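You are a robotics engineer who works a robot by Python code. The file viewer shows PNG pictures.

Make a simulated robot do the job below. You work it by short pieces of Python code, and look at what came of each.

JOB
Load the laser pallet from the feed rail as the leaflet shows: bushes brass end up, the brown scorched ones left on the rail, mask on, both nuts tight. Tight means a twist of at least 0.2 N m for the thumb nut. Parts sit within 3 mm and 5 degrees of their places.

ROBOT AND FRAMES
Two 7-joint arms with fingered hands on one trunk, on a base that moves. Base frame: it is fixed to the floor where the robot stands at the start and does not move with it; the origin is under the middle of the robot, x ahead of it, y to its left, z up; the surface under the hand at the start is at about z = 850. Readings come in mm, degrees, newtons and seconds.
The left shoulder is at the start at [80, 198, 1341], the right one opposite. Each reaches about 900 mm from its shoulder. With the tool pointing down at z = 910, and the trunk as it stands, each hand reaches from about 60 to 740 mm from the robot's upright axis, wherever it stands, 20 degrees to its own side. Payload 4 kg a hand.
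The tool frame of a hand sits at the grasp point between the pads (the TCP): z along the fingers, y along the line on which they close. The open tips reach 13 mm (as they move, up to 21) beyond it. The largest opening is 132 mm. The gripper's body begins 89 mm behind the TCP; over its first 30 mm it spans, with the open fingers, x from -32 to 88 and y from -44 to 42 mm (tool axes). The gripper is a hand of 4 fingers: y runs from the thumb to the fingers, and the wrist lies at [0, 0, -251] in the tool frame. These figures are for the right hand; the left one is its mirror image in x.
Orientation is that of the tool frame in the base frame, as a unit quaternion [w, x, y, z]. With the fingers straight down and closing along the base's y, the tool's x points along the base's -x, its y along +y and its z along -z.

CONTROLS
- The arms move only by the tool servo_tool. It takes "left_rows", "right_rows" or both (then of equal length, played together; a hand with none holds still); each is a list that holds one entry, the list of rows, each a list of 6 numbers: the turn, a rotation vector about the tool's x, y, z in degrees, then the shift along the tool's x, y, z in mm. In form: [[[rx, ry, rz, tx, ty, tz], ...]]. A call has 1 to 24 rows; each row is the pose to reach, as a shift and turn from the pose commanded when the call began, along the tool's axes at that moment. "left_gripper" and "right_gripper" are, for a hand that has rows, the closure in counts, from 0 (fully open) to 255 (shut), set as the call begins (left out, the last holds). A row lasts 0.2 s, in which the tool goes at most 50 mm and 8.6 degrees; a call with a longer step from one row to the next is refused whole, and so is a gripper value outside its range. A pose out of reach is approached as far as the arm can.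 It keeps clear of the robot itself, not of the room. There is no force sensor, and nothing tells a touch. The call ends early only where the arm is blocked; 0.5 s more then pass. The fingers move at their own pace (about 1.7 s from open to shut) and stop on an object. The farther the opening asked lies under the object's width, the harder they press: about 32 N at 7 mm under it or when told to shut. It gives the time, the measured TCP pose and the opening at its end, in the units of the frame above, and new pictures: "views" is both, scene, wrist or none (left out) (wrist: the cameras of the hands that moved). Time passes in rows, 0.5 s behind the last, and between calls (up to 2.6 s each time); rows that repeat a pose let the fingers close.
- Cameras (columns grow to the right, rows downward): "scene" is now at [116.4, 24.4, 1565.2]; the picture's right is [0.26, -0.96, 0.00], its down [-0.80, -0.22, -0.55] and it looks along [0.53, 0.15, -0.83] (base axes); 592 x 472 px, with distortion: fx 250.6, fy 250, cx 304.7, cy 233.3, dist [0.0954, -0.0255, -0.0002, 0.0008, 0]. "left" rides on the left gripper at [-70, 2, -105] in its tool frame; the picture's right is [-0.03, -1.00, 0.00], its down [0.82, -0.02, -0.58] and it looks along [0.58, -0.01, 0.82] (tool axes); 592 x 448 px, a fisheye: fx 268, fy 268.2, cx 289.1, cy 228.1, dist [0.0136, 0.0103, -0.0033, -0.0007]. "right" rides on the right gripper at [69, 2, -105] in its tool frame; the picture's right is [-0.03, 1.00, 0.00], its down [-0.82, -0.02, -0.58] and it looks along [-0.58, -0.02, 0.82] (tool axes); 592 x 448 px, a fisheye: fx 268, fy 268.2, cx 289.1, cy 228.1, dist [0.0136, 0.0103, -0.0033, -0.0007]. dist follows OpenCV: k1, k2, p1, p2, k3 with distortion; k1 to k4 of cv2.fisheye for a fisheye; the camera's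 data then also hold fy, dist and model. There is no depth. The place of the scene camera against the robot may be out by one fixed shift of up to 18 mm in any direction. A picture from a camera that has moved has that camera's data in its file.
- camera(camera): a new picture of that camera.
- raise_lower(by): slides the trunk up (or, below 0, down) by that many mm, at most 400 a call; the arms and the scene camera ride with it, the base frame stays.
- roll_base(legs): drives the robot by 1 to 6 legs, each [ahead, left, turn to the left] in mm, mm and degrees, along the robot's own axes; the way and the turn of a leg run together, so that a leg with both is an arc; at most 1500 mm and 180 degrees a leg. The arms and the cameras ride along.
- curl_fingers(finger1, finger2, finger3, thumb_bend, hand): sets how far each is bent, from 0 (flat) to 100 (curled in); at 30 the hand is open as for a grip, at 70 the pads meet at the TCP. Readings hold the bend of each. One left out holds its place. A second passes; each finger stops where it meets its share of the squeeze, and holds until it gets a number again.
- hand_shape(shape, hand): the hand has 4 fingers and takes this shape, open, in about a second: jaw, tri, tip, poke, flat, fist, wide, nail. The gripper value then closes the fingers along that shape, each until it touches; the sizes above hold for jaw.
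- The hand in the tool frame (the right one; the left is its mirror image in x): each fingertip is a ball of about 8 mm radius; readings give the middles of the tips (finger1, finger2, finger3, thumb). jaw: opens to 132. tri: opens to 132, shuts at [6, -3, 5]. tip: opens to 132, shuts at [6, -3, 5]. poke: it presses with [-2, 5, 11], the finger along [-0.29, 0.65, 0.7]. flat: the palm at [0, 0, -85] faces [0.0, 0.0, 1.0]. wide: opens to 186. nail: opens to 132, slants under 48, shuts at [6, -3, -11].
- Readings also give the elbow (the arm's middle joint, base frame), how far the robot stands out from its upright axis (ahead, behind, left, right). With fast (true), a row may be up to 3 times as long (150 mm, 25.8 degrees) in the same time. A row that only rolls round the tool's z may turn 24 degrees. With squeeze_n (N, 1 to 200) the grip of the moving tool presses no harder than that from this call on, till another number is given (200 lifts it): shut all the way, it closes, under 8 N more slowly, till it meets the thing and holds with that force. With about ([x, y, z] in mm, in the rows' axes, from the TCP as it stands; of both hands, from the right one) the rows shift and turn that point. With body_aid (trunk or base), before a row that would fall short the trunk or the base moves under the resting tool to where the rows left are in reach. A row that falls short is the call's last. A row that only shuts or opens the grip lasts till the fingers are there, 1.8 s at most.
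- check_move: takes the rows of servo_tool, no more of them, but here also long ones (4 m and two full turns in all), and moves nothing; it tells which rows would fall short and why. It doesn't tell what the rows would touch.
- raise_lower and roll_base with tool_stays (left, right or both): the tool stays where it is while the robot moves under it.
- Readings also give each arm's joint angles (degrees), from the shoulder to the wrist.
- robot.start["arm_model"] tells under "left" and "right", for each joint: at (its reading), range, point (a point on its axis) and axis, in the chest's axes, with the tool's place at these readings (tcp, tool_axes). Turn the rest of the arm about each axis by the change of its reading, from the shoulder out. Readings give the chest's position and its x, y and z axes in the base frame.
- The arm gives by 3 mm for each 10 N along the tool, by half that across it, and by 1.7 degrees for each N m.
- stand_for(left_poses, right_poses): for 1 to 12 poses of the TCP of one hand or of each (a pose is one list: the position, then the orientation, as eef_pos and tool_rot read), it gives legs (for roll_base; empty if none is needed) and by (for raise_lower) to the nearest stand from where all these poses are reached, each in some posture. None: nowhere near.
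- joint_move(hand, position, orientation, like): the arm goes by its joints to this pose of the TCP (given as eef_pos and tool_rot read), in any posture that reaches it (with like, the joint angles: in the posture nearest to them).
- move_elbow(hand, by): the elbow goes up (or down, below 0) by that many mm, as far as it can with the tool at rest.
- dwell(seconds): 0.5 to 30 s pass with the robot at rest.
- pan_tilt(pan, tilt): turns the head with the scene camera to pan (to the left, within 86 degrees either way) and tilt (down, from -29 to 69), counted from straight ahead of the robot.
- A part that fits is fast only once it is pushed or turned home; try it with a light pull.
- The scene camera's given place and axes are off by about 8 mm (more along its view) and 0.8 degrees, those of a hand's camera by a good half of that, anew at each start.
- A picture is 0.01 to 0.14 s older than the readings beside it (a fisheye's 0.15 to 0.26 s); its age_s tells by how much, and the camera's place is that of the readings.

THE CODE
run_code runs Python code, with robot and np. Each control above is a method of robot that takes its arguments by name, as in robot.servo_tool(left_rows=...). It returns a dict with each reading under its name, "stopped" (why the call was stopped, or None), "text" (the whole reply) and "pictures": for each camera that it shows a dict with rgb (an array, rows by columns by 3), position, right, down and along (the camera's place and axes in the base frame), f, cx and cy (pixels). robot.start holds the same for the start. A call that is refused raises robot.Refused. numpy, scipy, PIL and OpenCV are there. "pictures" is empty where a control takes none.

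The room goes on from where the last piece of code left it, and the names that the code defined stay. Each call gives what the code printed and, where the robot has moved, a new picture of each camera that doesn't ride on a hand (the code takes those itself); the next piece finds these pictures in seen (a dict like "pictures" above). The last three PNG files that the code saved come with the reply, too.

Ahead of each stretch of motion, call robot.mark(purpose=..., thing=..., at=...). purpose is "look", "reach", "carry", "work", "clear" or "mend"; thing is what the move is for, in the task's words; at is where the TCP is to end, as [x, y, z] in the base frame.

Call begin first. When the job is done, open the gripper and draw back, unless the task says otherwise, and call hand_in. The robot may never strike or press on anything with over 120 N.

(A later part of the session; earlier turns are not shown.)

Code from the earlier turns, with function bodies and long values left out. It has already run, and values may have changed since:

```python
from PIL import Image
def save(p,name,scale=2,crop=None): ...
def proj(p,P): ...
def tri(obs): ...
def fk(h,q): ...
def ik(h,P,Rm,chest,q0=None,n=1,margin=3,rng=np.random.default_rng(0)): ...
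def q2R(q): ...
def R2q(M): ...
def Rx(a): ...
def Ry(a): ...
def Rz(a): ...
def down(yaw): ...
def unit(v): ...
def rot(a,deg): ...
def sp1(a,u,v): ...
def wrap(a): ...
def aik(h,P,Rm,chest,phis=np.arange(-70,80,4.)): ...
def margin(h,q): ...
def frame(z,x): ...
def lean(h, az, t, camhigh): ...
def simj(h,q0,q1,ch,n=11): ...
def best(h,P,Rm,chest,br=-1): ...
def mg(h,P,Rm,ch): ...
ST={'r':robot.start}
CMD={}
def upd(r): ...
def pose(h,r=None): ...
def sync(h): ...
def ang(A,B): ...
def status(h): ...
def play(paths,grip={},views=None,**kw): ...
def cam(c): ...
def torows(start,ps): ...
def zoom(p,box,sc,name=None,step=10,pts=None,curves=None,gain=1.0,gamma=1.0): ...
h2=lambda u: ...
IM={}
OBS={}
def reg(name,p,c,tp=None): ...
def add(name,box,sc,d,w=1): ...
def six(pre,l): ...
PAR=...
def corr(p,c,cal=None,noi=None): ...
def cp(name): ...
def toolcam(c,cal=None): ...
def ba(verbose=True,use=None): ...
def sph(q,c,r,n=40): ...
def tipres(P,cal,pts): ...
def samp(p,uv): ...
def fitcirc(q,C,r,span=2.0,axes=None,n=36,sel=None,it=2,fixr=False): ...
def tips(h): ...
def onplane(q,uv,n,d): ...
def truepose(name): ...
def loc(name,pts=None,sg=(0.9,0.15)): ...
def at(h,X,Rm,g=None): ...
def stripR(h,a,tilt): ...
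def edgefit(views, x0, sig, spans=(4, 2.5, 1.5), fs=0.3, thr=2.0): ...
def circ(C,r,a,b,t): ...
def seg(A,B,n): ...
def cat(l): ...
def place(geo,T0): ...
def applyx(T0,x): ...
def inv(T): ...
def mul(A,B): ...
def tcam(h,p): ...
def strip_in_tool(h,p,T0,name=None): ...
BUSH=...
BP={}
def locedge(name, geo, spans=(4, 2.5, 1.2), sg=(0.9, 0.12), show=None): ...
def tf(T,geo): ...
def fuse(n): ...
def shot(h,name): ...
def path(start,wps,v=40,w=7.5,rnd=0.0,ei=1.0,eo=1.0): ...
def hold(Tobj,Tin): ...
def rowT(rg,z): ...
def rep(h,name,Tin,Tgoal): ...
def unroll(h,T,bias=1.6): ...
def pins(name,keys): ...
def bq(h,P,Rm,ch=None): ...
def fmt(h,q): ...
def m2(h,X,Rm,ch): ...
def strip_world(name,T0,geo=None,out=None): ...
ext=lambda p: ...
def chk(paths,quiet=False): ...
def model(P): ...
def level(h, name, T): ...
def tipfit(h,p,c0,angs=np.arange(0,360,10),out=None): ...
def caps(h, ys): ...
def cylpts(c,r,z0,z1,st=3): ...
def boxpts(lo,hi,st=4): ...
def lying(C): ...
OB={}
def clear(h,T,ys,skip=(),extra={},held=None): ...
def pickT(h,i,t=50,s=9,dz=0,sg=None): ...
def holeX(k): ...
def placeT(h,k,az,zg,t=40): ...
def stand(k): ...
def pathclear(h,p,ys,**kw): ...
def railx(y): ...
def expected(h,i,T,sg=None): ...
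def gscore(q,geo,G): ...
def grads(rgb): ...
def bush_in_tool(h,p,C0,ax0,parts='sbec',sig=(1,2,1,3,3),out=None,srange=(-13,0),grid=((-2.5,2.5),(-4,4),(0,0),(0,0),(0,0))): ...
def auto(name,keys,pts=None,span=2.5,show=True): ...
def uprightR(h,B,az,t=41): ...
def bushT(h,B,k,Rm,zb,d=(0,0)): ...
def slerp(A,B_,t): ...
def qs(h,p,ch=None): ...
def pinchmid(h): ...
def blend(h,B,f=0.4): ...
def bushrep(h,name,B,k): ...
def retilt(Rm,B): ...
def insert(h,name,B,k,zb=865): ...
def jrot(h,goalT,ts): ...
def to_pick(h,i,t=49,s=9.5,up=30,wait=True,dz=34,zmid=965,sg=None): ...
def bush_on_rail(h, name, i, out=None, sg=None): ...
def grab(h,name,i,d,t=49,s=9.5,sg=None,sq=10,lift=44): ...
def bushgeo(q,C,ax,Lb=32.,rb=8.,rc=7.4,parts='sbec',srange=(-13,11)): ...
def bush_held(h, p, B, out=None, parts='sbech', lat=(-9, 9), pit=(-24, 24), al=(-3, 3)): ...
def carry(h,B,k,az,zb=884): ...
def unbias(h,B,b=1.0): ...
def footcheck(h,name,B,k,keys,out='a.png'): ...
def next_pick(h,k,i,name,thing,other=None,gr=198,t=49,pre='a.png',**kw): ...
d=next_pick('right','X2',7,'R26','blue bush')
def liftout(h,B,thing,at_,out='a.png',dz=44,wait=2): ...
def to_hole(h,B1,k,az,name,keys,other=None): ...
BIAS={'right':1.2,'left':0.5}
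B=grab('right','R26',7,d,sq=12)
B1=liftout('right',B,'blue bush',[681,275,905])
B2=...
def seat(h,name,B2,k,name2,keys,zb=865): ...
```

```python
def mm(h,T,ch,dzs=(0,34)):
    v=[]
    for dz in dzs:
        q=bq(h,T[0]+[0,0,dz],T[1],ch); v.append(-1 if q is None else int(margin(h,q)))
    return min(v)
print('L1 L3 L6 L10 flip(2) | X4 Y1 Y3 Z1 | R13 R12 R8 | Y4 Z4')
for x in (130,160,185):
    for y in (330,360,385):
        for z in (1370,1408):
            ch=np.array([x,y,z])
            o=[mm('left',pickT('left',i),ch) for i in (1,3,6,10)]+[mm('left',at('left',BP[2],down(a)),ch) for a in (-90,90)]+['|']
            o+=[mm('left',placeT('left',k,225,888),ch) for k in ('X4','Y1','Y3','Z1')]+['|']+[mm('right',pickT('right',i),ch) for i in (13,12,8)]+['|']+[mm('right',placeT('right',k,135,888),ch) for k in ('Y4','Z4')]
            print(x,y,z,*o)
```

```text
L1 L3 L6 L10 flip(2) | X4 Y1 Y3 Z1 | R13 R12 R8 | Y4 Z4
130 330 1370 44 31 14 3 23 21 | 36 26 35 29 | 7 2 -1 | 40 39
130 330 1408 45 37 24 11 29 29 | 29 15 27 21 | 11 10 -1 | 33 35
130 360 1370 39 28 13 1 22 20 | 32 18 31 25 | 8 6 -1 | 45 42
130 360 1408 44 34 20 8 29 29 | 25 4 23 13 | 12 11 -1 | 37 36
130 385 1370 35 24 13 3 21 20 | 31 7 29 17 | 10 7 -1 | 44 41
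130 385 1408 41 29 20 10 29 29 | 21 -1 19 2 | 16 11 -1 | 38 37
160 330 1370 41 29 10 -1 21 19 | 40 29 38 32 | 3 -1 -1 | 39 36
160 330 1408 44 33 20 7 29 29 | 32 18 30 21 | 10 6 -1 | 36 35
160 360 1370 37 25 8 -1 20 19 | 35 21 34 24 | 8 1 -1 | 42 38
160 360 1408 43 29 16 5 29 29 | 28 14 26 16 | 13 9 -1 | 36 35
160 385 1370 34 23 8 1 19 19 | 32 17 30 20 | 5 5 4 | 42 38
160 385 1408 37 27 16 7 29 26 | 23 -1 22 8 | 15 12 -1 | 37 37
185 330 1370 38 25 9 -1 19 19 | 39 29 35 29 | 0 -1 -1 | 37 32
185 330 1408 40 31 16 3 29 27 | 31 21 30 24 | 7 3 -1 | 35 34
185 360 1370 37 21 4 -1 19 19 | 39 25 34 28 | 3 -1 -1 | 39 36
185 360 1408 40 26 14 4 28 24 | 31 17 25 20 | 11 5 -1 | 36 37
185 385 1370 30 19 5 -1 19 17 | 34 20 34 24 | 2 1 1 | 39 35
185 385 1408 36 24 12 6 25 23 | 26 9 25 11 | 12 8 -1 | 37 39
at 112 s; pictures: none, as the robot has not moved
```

```python
def to_park(h,goal,up=30,zmid=1000,wait=True,v=40):
    P0,R0_=CMD[h]; G0=P0+[0,0,up]; ts=(0.25,0.5,0.75); w=[(G0,R0_,15)] if up else []
    for tt,Rt in zip(ts,jrot(h,goal,ts)):
        X=G0*(1-tt)+goal[0]*tt; X[2]=max(X[2],zmid if tt>0.3 else (zmid+G0[2])/2); w.append((X,Rt))
    return ([CMD[h]] if wait else [])+path(CMD[h],w+[goal],v=v,w=8.3,rnd=0.9)
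OB['X3']=stand('X3')
goal=(np.array([480,10,1020.]),lean('right',100,28,True))
p=to_park('right',goal); qs('right',p); pathclear('right',p[2:],[23]*4)
if chk({'right':p}):
    robot.mark(purpose='clear',thing='blue bush',at=[480,10,1020])
    play({'right':p},grip={'right':198})
    robot.mark(purpose='reach',thing='blue bush',at=[518,729,906])
    r=upd(robot.roll_base(legs=[[7,-142,0]])); print(r['robot x, y, heading'],r['chest position'],r['stopped']); sync('left');sync('right')
    zoom(cam('scene'),(240,230,440,350),7,'b.png',20)
    Rf=Rz(-0.45)@down(-90); goal=at('left',BP[2]+[0,0,34],Rf); ts=(0.25,0.5,0.75); P0=CMD['left'][0]
    w=[(P0*(1-t)+(goal[0]+[0,0,30])*t,Rt) for t,Rt in zip(ts,jrot('left',goal,ts))]+[(goal[0]+[0,0,22],Rf,35),goal+(12,)]
    pl=path(CMD['left'],w,v=42,w=8.3,rnd=1,eo=2.2); pl+=[pl[-1]]; qs('left',pl); pathclear('left',pl,[23]*4); chk({'left':pl})
```

```text
margins [39, 39, 43, 51, 52, 53, 50, 48, 48, 44, 44, 41, 40, 41, 40, 38, 38, 39, 39, 38, 37, 38, 38, 38] q5 [113, 111, 110, 107, 106, 110, 111, 113] q7 [132, 120, 88, 51, 18, -11, -46, -80]
least clearance (13.9, 'X3', 'th2') row 0 of 22
24 rows: every row is in reach
right t 117.0 P [ 479.5    9.8 1021.2] err [-0.5 -0.2  1.2] rot err [-0.1  0.1 -0.1] gap 31.1 q [ 32.8 -40.1  67.7  86.  121.8 114.5 -85.5] stopped None
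[136.3, 345.9, -0.2] [140.0, 343.9, 1408.9] None
margins [22, 28, 30, 28, 26, 23, 23, 24, 23, 21, 24, 23, 24, 29, 29, 29, 29] q5 [141, 131, 130, 124, 126, 129] q7 [44, 54, 69, 78, 93, 97]
least clearance (26.2, 'b1', 'f22') row 15 of 17
17 rows: every row is in reach
at 120 s; pictures: scene, b.png
```

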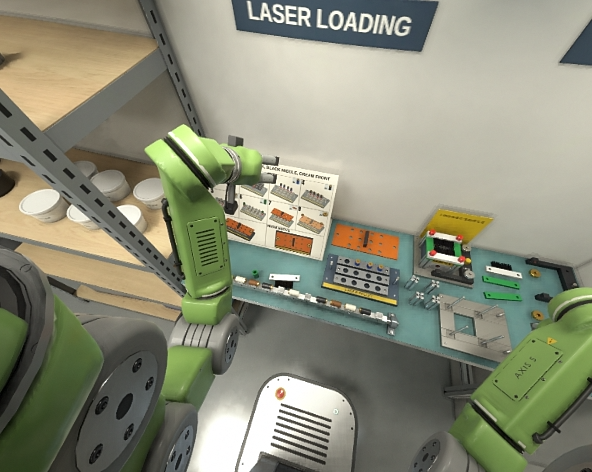

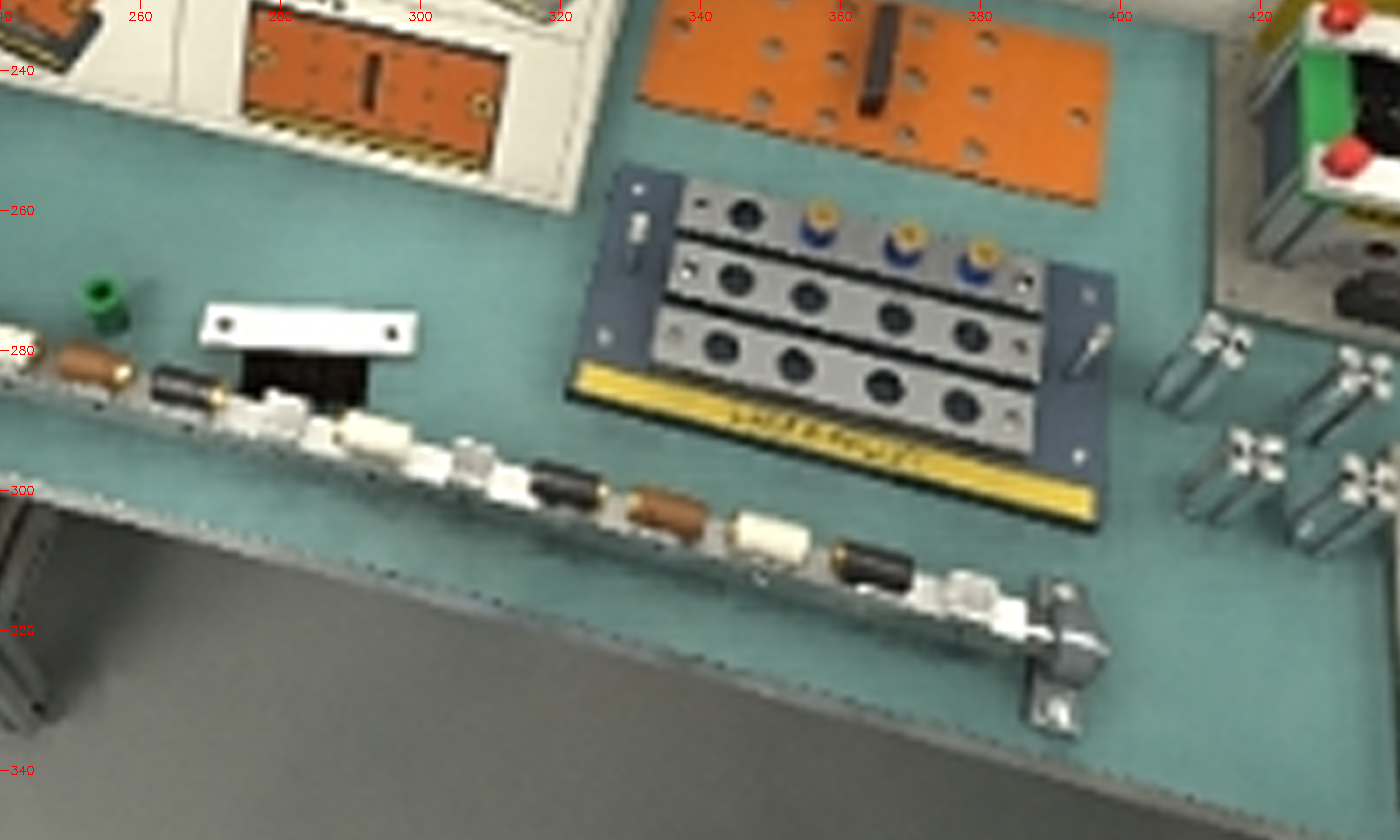

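```python
goal=at('left',BP[2]+[0,9.5,34],Rf); P0=CMD['left'][0]
w=[(P0*(1-t)+(goal[0]+[0,0,30])*t,Rt) for t,Rt in zip(ts,jrot('left',goal,ts))]+[(goal[0]+[0,0,22],Rf,35),goal+(12,)]
pl=path(CMD['left'],w,v=42,w=8.3,rnd=1,eo=2.2); pl+=[pl[-1]]; pathclear('left',pl,[23]*4)
print(clear('left',goal,[23]*4,skip=[k for k in OB if k!='post']))
if chk({'left':pl}):
    play({'left':pl},grip={'left':198},squeeze_n=12); print(tips('left'))
    pp=shot('left','L17'); d=bush_on_rail('left','L17',2,'a.png'); save(pp,'b.png',2)
```

```text
least clearance (26.2, 'b1', 'f22') row 15 of 17
(32.1, 'post', 'wr1')
17 rows: every row is in reach
left t 123.4 P [519.6 740.4 940.4] err [ 1.6  1.7 -0.1] rot err [-0.2 -0.2 -0.4] gap 30.0 q [ 33.7 -13.7  38.   87.5 121.7 145.9  87.5] stopped None
[[-18.4  22.2   4.6]
 [ 17.8  22.7   4.3]
 [ 17.9 -22.2   4.9]
 [-17.6 -22.7   5.5]]
bush in tool [-27.19, -0.61, 42.43] shift(lat,along,norm) tilt(lat,pitch) [0.42, 1.66, 2.44, 0.29, -0.0] {'n': 56, 'N': 57, 'med': 0.19, 'inl': 0.89, 'sd': [0.07, 0.1, 0.34, 0.32, 0.2]}
bush offset [0.39, 1.66, -2.44] true-cmd [1.1, 1.4, -0.6]
at 123 s; pictures: scene, a.png, b.png
```

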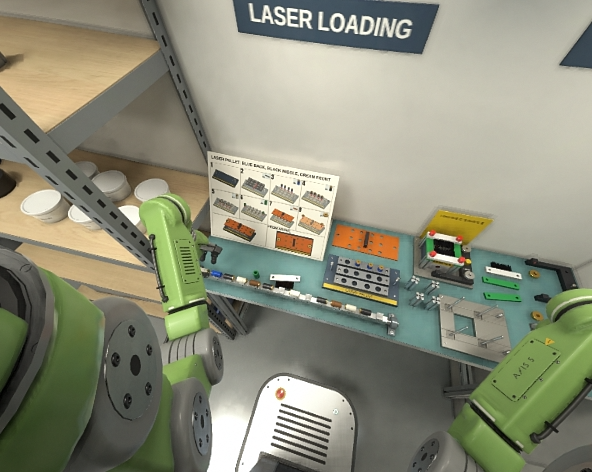

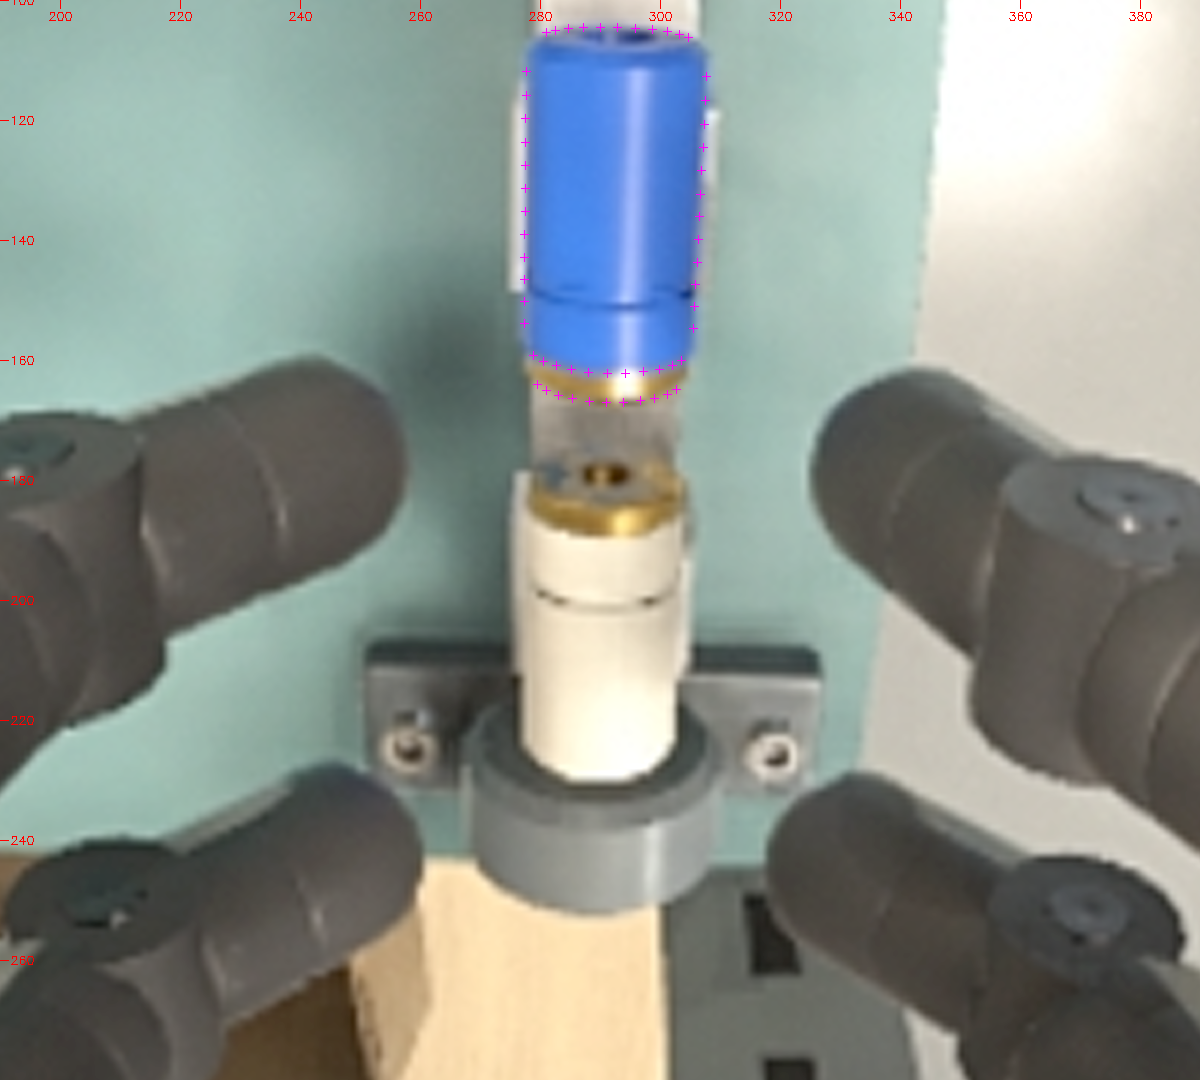

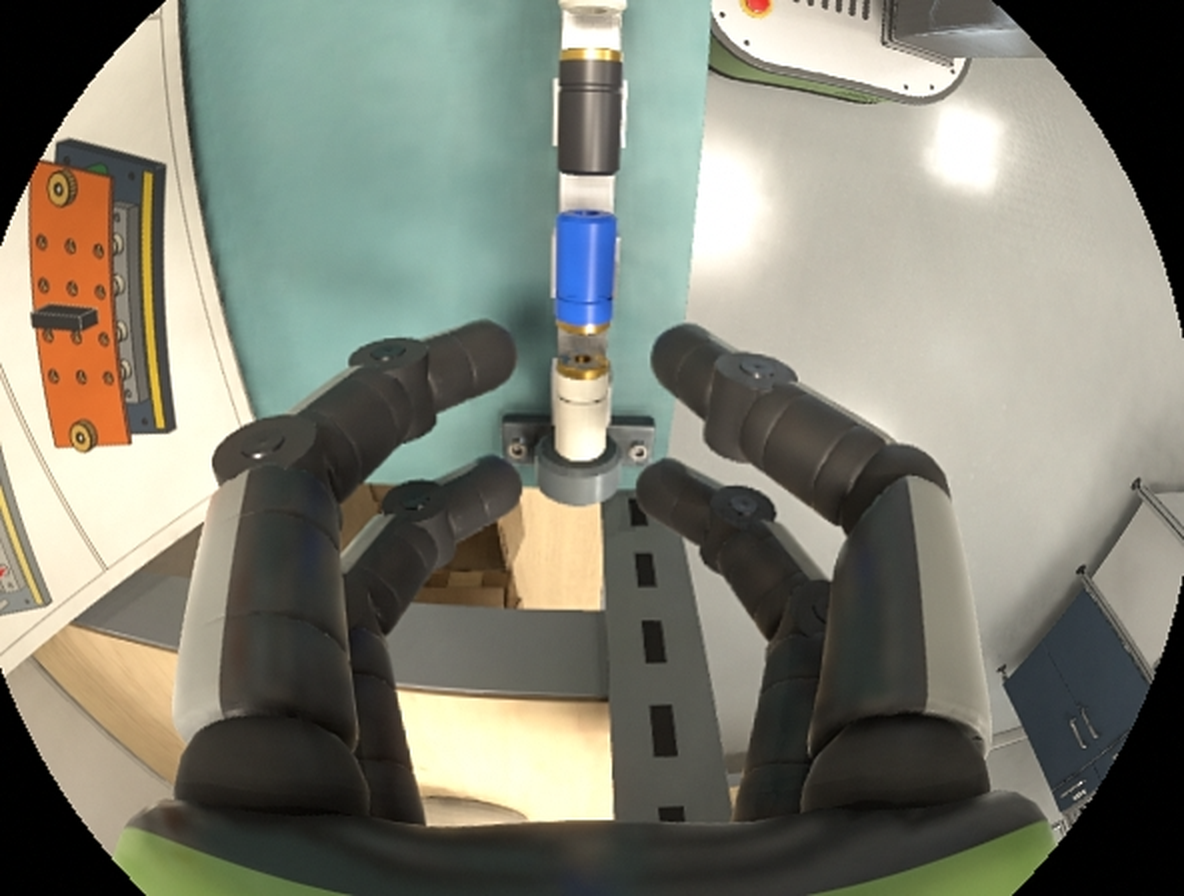

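```python
CMD['left']=truepose('L17'); off=np.array([0.39,1.0,0])
p=path(CMD['left'],[at('left',BP[2]+off+[0,9.5,13],Rf)+(13,),at('left',BP[2]+off+[0,9.5,0],Rf)+(7,)],rnd=0.4,eo=1.6)
play({'left':p})
r=upd(robot.curl_fingers(finger1=70,thumb_bend=65,hand='left')); print(tips('left')[[0,3]].tolist(),r['left_bend'],r['left_finger_gap'])
Tb=at('left',BP[2]+[0,9.5,0],Rf)
B=bush_in_tool('left',cam('left'),*expected('left',2,Tb),sig=(2,2,.7,1,1),grid=((-3,3),(-3,3),(0,0),(0,0),(0,0)),out='a.png')
robot.mark(purpose='carry',thing='blue bush',at=[518,684,906])
Cb=np.array([-27.5,-1,6.5]); P0,R0_=CMD['left']; X0=P0+R0_@Cb
w=[(P0+[0,0,8],R0_,7),(P0+[0,0,24],R0_,16)]+[at('left',X0+[0,0,26],Rz(a)@R0_,Cb) for a in (-30,-60,-90,-120,-150)]+[at('left',X0+[0,0,20],Rz(-180)@R0_,Cb)]
p=[CMD['left']]*2+path(CMD['left'],w,w=8.3,rnd=0.5,eo=2); p+=[p[-1]]
qs('left',p); pathclear('left',p[4:],[14,23,23,16],skip=('b2',))
if chk({'left':p}):
    r=play({'left':p}); print(tips('left')[[0,3]].tolist(),r['left_finger_gap'])
    pp=shot('left','L18'); zoom(pp,(190,60,390,280),5,'b.png',20,gamma=0.8)
```

```text
left t 124.7 P [518.3 740.4 906.1] err [-0.1  0.7 -0.4] rot err [-0.2  0.   0.2] gap 30.0 q [ 33.8 -11.3  30.5  88.1 128.4 136.9  94.7] stopped None
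[[-17.7, 13.5, 6.9], [-18.3, -16.2, 4.8]] [65.0, 61.0, 61.0, 65.0] 15.9
bush in tool [-28.31, -0.38, 6.94] shift(lat,along,norm) tilt(lat,pitch) [-0.42, -0.81, 0.51, 0.28, 0.47] {'n': 50, 'N': 57, 'med': 0.19, 'inl': 0.82, 'sd': [0.08, 0.09, 0.23, 0.3, 0.85]}
margins [30, 30, 30, 30, 30, 30, 30, 30, 30, 30, 30, 30, 30, 30, 30, 30, 30, 30, 30, 30, 30, 30, 30, 30, 30, 30, 30, 30, 30] q5 [133, 133, 133, 133, 133, 133, 133, 133, 133, 133] q7 [99, 99, 81, 58, 35, 12, -10, -34, -58, -72]
least clearance (10.5, 'b3', 'f22') row 19 of 25
29 rows: every row is in reach
left t 132.3 P [516.3 684.  927.2] err [ 0.3 -0.7  0.7] rot err [0.2 0.3 0.3] gap 12.5 q [ 25.6 -32.3  61.5  74.4 132.4 130.6 -72.7] stopped None
[[-17.7, 12.6, 5.7], [-17.6, -15.2, 3.9]] 12.5
at 132 s; pictures: scene, a.png, b.png
```

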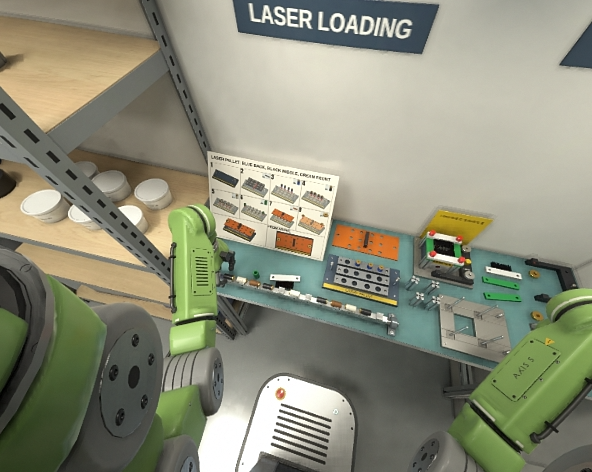

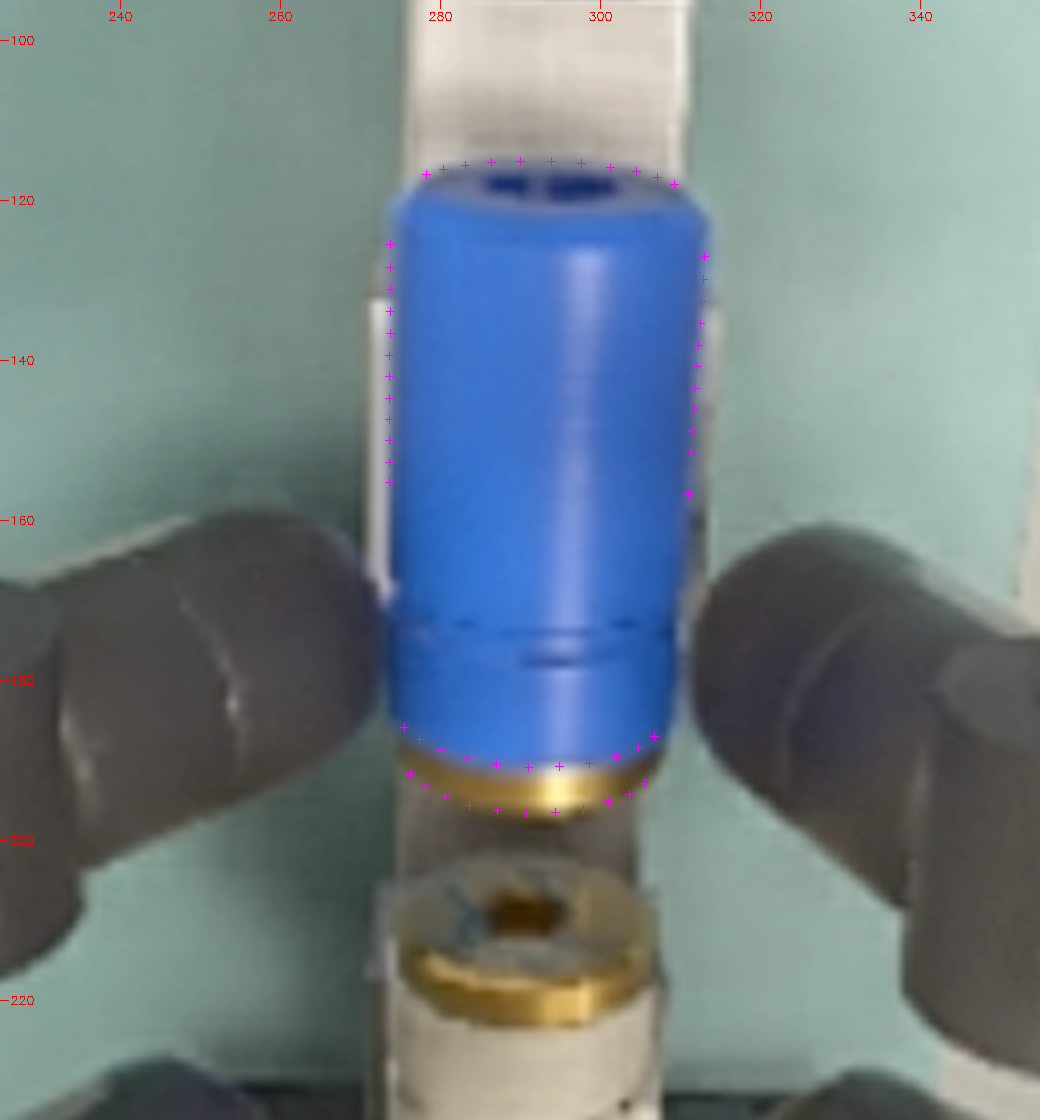

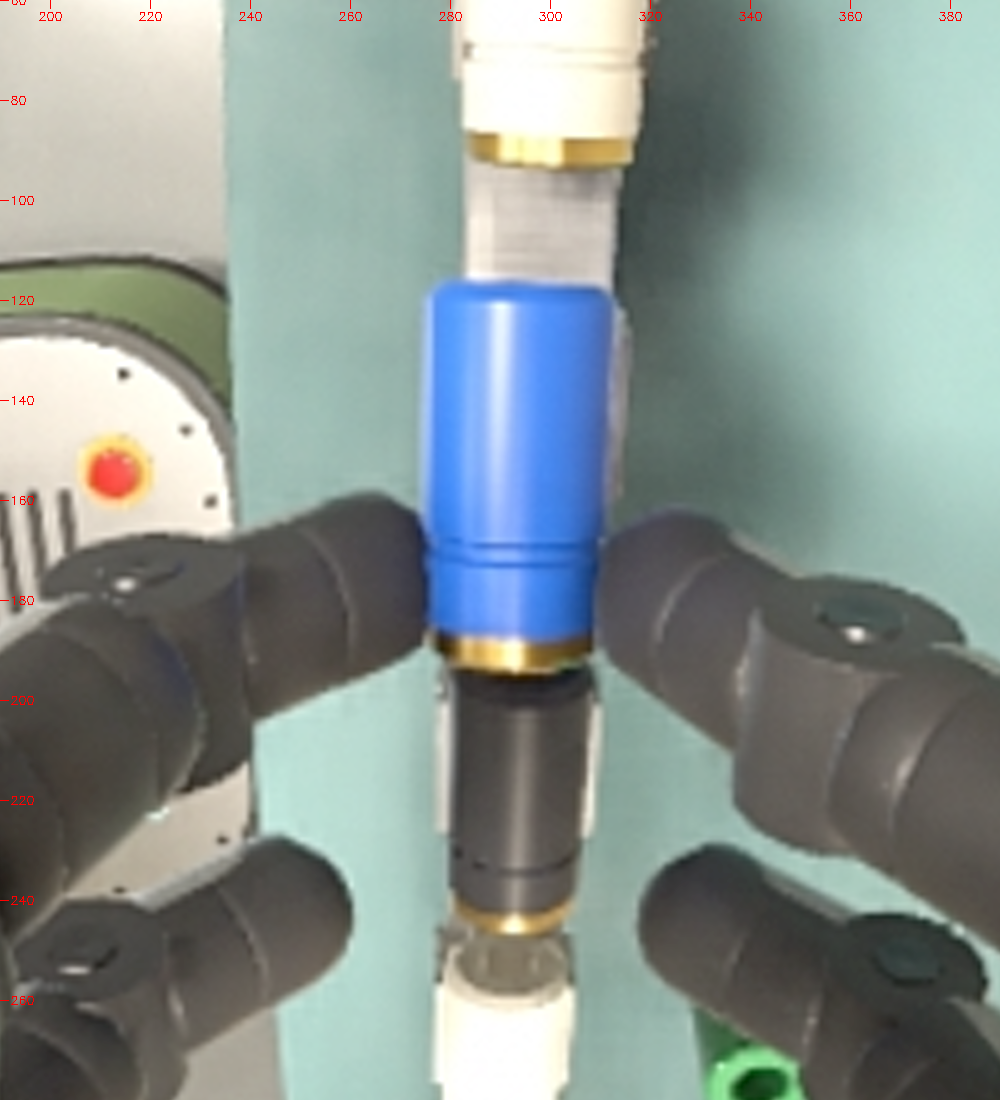

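```python
import inspect
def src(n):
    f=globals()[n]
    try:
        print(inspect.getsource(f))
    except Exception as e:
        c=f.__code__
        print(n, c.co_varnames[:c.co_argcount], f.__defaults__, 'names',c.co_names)
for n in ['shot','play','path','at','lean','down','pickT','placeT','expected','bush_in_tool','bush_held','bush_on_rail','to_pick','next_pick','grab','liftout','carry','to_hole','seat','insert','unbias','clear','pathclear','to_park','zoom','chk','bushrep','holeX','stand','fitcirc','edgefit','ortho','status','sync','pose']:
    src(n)
status()
```

```text
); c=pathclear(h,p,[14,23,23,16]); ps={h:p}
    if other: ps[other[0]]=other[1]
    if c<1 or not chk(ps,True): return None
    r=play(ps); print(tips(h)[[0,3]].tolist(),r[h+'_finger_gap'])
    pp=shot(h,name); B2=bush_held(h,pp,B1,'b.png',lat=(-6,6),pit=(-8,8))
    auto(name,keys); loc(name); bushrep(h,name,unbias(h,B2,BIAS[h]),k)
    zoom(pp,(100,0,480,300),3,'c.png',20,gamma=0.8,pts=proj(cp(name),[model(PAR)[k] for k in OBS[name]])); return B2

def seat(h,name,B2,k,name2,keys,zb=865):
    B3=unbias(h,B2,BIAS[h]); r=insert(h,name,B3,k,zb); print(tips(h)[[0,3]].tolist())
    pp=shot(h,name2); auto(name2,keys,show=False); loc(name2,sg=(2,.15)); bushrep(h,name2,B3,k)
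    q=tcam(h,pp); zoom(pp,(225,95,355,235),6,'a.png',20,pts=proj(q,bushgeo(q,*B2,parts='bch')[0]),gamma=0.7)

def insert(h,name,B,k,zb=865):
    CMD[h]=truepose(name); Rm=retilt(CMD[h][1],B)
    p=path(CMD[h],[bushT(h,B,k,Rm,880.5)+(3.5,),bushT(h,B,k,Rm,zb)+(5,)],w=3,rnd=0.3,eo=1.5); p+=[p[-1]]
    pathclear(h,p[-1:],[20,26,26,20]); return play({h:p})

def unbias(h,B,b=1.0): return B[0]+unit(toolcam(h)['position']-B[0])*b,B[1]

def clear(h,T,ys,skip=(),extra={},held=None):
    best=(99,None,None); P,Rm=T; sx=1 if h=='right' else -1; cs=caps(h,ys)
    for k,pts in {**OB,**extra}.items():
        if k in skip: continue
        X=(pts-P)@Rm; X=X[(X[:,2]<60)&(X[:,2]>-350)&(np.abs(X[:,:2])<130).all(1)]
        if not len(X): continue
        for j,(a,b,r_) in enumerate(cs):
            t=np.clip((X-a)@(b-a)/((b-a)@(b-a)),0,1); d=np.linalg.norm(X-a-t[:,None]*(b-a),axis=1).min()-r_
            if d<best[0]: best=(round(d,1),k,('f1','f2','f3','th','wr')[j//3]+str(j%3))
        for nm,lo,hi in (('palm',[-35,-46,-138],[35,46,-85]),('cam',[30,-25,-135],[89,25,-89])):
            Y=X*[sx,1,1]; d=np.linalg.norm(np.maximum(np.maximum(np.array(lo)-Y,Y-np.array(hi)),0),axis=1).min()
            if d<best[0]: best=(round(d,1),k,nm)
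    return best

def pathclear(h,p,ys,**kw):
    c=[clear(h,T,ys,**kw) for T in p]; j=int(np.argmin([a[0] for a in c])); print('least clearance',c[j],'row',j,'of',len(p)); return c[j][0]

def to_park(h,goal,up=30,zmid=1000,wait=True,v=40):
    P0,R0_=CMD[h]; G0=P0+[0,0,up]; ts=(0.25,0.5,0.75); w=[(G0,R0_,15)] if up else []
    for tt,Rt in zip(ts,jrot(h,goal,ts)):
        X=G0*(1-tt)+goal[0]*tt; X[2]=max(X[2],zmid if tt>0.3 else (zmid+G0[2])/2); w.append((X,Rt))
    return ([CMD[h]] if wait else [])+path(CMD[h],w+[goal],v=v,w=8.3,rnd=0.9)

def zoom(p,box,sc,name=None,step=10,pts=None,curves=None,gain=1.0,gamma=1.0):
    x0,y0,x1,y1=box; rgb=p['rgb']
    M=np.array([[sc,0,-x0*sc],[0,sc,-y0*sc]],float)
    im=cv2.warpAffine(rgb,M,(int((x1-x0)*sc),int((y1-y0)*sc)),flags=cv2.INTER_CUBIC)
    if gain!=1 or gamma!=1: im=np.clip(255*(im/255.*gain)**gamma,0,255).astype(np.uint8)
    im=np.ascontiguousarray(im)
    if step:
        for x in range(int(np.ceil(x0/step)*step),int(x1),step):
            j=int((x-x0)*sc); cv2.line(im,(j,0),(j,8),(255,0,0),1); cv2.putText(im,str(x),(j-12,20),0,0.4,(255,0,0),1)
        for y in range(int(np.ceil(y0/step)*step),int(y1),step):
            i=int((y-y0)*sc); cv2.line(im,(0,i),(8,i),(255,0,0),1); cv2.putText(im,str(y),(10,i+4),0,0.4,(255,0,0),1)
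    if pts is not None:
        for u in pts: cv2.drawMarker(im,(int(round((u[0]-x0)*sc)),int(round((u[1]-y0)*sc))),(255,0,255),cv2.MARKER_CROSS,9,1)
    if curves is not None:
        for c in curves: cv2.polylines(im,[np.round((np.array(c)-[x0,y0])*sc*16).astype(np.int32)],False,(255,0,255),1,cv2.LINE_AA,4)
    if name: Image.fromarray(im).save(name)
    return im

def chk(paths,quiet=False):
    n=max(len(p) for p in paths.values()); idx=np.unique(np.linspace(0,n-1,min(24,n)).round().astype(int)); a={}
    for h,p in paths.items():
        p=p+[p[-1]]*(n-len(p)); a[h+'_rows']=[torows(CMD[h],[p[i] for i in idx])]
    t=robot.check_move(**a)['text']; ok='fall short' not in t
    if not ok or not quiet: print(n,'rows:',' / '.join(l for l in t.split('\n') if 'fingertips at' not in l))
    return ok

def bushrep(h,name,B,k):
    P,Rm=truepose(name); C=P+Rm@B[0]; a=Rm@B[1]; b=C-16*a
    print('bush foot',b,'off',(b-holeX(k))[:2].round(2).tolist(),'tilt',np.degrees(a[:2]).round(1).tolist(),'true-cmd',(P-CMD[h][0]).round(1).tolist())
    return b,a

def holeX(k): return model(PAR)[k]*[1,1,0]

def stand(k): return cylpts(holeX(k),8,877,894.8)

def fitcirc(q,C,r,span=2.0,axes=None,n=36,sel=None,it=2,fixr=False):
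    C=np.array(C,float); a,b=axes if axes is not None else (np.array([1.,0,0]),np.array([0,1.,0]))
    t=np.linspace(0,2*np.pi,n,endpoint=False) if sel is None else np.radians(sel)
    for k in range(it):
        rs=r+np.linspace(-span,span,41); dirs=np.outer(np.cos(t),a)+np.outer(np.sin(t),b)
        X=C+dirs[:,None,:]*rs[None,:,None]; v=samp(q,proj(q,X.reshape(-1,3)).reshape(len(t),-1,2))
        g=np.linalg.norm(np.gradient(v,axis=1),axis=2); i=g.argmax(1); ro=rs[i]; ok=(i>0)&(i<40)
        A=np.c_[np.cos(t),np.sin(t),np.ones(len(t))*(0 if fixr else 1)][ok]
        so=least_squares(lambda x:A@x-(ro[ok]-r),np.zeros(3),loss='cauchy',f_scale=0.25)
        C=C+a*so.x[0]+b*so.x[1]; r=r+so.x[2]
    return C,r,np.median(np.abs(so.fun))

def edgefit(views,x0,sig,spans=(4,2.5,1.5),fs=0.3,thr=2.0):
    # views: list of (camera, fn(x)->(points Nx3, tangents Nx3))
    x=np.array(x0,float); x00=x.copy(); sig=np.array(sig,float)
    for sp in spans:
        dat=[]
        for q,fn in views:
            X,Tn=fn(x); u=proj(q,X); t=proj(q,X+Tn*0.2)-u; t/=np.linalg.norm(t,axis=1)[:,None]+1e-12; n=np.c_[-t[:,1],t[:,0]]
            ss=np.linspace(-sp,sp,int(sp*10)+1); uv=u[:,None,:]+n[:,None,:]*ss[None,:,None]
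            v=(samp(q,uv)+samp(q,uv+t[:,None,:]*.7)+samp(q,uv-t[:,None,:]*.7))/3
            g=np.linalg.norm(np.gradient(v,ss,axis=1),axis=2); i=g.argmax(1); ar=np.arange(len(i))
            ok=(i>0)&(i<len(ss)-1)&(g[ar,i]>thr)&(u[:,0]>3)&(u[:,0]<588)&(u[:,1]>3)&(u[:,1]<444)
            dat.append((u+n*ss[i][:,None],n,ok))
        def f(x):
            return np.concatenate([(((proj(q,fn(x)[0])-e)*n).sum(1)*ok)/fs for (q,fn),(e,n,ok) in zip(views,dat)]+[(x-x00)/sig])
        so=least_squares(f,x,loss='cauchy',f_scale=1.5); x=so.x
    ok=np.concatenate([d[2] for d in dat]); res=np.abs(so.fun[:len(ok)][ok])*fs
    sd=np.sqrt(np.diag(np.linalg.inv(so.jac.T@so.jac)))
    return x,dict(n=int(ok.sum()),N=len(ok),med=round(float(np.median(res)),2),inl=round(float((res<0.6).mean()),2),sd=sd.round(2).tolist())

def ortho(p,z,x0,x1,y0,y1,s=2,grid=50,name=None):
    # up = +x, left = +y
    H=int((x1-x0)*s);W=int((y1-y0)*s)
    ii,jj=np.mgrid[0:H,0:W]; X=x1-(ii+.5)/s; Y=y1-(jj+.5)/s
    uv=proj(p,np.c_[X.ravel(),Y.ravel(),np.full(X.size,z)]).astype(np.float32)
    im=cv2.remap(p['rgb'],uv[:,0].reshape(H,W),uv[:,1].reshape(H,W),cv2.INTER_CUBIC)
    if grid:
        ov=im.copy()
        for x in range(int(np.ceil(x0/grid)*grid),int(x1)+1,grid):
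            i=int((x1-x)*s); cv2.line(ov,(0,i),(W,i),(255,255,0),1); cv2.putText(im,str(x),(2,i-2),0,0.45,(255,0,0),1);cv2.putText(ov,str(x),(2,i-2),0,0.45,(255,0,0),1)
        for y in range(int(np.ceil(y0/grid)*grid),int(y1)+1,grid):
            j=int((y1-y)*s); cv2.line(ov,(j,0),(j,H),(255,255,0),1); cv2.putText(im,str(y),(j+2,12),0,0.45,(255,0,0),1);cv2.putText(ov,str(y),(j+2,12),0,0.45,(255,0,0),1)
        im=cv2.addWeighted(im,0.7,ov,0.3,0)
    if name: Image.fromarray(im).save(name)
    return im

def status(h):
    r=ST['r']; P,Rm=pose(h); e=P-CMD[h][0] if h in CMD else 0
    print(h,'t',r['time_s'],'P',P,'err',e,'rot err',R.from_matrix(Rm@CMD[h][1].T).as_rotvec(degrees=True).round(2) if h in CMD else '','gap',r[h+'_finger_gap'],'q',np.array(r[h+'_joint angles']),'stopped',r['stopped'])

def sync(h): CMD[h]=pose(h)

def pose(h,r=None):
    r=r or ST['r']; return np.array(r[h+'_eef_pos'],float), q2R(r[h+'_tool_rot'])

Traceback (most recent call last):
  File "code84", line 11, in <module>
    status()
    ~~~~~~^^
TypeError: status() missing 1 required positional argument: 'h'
at 132 s; pictures: none, as the robot has not moved
```

```python
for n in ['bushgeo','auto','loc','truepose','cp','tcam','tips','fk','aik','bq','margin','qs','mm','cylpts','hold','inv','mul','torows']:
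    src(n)
status('left'); print(tips('left')); print(BP); print(BUSH); print(OB.keys())
zoom(IM['L18'] if 'rgb' in IM['L18'] else IM['L18'],(100,0,480,330),3,'a.png',20,gamma=0.8);
```

```text
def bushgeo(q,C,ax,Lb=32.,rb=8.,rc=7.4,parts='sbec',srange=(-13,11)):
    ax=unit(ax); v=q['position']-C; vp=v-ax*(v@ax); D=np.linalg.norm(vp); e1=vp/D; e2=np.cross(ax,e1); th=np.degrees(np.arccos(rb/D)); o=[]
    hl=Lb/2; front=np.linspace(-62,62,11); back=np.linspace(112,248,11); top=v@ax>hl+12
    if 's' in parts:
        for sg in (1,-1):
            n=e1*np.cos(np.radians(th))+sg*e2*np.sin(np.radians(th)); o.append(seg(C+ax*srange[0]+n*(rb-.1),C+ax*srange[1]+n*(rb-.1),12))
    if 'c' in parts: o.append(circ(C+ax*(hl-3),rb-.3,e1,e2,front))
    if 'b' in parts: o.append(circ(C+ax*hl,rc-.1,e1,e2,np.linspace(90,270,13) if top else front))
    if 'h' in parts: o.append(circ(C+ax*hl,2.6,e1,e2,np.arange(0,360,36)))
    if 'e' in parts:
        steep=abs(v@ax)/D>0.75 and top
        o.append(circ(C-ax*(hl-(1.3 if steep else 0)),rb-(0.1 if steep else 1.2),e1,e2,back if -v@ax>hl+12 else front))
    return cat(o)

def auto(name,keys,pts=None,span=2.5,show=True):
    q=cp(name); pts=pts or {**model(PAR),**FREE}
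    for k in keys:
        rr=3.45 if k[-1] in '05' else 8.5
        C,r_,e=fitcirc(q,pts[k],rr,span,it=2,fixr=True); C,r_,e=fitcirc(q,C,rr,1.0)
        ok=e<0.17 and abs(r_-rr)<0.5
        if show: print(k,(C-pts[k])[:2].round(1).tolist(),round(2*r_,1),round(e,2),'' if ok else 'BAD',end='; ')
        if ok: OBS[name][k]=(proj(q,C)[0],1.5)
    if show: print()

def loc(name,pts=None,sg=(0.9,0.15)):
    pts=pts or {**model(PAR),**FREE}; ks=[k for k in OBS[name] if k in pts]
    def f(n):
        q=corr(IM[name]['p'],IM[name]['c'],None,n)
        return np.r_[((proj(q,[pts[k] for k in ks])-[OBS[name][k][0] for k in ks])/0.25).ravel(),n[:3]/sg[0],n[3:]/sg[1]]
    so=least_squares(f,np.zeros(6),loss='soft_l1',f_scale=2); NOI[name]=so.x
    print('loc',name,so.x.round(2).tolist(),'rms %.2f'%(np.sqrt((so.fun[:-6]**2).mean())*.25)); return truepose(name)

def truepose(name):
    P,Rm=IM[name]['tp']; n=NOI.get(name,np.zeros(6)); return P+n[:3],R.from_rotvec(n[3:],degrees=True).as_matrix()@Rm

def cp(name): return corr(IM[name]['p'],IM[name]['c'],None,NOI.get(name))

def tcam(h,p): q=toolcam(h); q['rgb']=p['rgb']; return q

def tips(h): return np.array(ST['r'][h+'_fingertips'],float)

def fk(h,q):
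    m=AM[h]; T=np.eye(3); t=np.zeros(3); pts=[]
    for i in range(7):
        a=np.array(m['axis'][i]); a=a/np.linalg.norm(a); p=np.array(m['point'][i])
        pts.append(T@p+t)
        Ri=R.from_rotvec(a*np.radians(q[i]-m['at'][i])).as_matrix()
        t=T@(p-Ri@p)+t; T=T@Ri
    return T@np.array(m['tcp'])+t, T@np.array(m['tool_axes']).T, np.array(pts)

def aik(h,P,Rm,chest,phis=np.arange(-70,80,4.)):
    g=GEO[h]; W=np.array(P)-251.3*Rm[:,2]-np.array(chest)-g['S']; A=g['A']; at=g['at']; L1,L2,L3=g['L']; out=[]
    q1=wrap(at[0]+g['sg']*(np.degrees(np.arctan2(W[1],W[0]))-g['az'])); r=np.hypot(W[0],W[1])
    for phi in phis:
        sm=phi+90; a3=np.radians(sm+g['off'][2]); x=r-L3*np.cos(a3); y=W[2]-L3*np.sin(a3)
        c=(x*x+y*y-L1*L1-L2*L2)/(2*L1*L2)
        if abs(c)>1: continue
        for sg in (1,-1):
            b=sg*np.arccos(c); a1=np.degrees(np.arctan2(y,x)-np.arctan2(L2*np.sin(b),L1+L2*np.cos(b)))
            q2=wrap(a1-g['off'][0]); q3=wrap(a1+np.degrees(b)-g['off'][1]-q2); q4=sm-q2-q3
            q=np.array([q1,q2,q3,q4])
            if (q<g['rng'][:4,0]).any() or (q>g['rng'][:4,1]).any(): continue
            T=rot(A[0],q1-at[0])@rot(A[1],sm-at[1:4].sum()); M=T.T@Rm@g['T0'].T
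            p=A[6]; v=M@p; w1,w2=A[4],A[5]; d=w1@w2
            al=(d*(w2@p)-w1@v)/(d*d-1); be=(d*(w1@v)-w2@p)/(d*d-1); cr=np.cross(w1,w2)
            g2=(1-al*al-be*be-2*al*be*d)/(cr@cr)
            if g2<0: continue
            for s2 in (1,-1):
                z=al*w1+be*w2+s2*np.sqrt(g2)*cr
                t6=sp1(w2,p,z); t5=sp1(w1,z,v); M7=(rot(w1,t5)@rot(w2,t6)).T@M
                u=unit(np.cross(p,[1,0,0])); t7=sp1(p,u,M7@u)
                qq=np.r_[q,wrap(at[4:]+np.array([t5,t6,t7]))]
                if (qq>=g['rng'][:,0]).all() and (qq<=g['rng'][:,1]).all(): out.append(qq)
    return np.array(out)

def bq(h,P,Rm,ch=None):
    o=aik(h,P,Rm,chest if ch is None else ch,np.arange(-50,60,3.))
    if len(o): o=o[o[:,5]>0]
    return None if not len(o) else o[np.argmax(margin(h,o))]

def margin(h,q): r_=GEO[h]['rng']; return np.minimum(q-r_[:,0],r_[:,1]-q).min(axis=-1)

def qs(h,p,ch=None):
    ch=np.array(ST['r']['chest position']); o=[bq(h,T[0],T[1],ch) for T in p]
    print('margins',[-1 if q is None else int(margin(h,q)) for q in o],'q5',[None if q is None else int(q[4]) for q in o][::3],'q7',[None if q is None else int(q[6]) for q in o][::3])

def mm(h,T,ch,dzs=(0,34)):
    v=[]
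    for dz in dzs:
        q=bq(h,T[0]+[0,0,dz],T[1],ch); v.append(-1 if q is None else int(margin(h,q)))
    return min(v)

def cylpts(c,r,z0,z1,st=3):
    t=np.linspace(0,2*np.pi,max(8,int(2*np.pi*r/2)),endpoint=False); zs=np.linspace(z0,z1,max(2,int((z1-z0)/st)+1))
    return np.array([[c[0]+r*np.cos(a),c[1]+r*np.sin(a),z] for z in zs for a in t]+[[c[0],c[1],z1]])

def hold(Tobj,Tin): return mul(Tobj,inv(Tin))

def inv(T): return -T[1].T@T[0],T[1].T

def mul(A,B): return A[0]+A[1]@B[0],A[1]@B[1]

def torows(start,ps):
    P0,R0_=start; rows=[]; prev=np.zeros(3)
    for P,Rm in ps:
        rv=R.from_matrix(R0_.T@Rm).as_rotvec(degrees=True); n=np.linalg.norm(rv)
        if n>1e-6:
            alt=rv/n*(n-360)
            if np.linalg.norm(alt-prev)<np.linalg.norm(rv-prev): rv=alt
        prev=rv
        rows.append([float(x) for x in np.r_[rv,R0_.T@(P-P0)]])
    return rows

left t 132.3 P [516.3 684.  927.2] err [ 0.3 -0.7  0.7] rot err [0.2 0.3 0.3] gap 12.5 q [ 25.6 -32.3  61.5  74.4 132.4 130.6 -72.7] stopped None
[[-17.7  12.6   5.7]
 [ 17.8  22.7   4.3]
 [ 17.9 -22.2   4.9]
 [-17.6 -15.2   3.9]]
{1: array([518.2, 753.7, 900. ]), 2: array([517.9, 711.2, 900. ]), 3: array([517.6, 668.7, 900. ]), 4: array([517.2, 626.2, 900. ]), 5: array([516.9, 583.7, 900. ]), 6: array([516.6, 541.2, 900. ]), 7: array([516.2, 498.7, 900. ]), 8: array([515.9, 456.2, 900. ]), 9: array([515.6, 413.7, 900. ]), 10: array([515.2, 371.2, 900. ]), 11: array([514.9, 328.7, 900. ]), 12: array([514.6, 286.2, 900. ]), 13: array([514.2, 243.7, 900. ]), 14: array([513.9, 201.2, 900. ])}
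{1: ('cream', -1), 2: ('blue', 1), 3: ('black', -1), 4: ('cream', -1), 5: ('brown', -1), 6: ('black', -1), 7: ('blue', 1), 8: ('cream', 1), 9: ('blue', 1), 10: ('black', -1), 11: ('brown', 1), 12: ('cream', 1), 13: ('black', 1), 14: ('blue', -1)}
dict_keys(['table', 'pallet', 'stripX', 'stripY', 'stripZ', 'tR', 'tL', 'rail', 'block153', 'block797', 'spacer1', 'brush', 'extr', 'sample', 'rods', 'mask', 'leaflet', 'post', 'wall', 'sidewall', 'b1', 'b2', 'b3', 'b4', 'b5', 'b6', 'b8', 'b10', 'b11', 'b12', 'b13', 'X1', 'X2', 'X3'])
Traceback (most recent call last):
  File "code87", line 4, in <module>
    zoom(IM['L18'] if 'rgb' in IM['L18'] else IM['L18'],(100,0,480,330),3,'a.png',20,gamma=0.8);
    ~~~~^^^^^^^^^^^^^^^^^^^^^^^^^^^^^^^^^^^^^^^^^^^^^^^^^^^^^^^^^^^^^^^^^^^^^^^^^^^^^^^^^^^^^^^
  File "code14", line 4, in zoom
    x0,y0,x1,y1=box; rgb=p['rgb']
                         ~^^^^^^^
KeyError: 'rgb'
at 132 s; pictures: none, as the robot has not moved
```

```python
pp=shot('left','L19')
zoom(pp,(100,0,480,330),3,'a.png',20,gamma=0.8)
zoom(pp,(225,95,355,235),8,'b.png',20,gamma=0.8)
sc=robot.camera(camera='scene')['pictures']['scene']
print(CMD['left'], truepose('L19'))
Image.fromarray(sc['rgb']).resize((1184,944)).save('c.png')
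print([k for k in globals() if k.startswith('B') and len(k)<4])
for k in ['B','B0','B1','B2','B3']:
    if k in globals(): print(k, globals()[k])
```

```text
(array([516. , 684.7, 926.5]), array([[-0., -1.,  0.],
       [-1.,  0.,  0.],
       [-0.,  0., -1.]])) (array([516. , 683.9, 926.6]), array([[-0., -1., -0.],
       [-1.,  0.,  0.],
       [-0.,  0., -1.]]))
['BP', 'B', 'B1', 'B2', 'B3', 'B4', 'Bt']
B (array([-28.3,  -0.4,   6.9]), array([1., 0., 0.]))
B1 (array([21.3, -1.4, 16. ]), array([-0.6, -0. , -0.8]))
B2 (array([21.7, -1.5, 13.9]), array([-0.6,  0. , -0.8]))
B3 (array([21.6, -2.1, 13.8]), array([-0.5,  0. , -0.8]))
at 132 s; pictures: a.png, b.png, c.png
```

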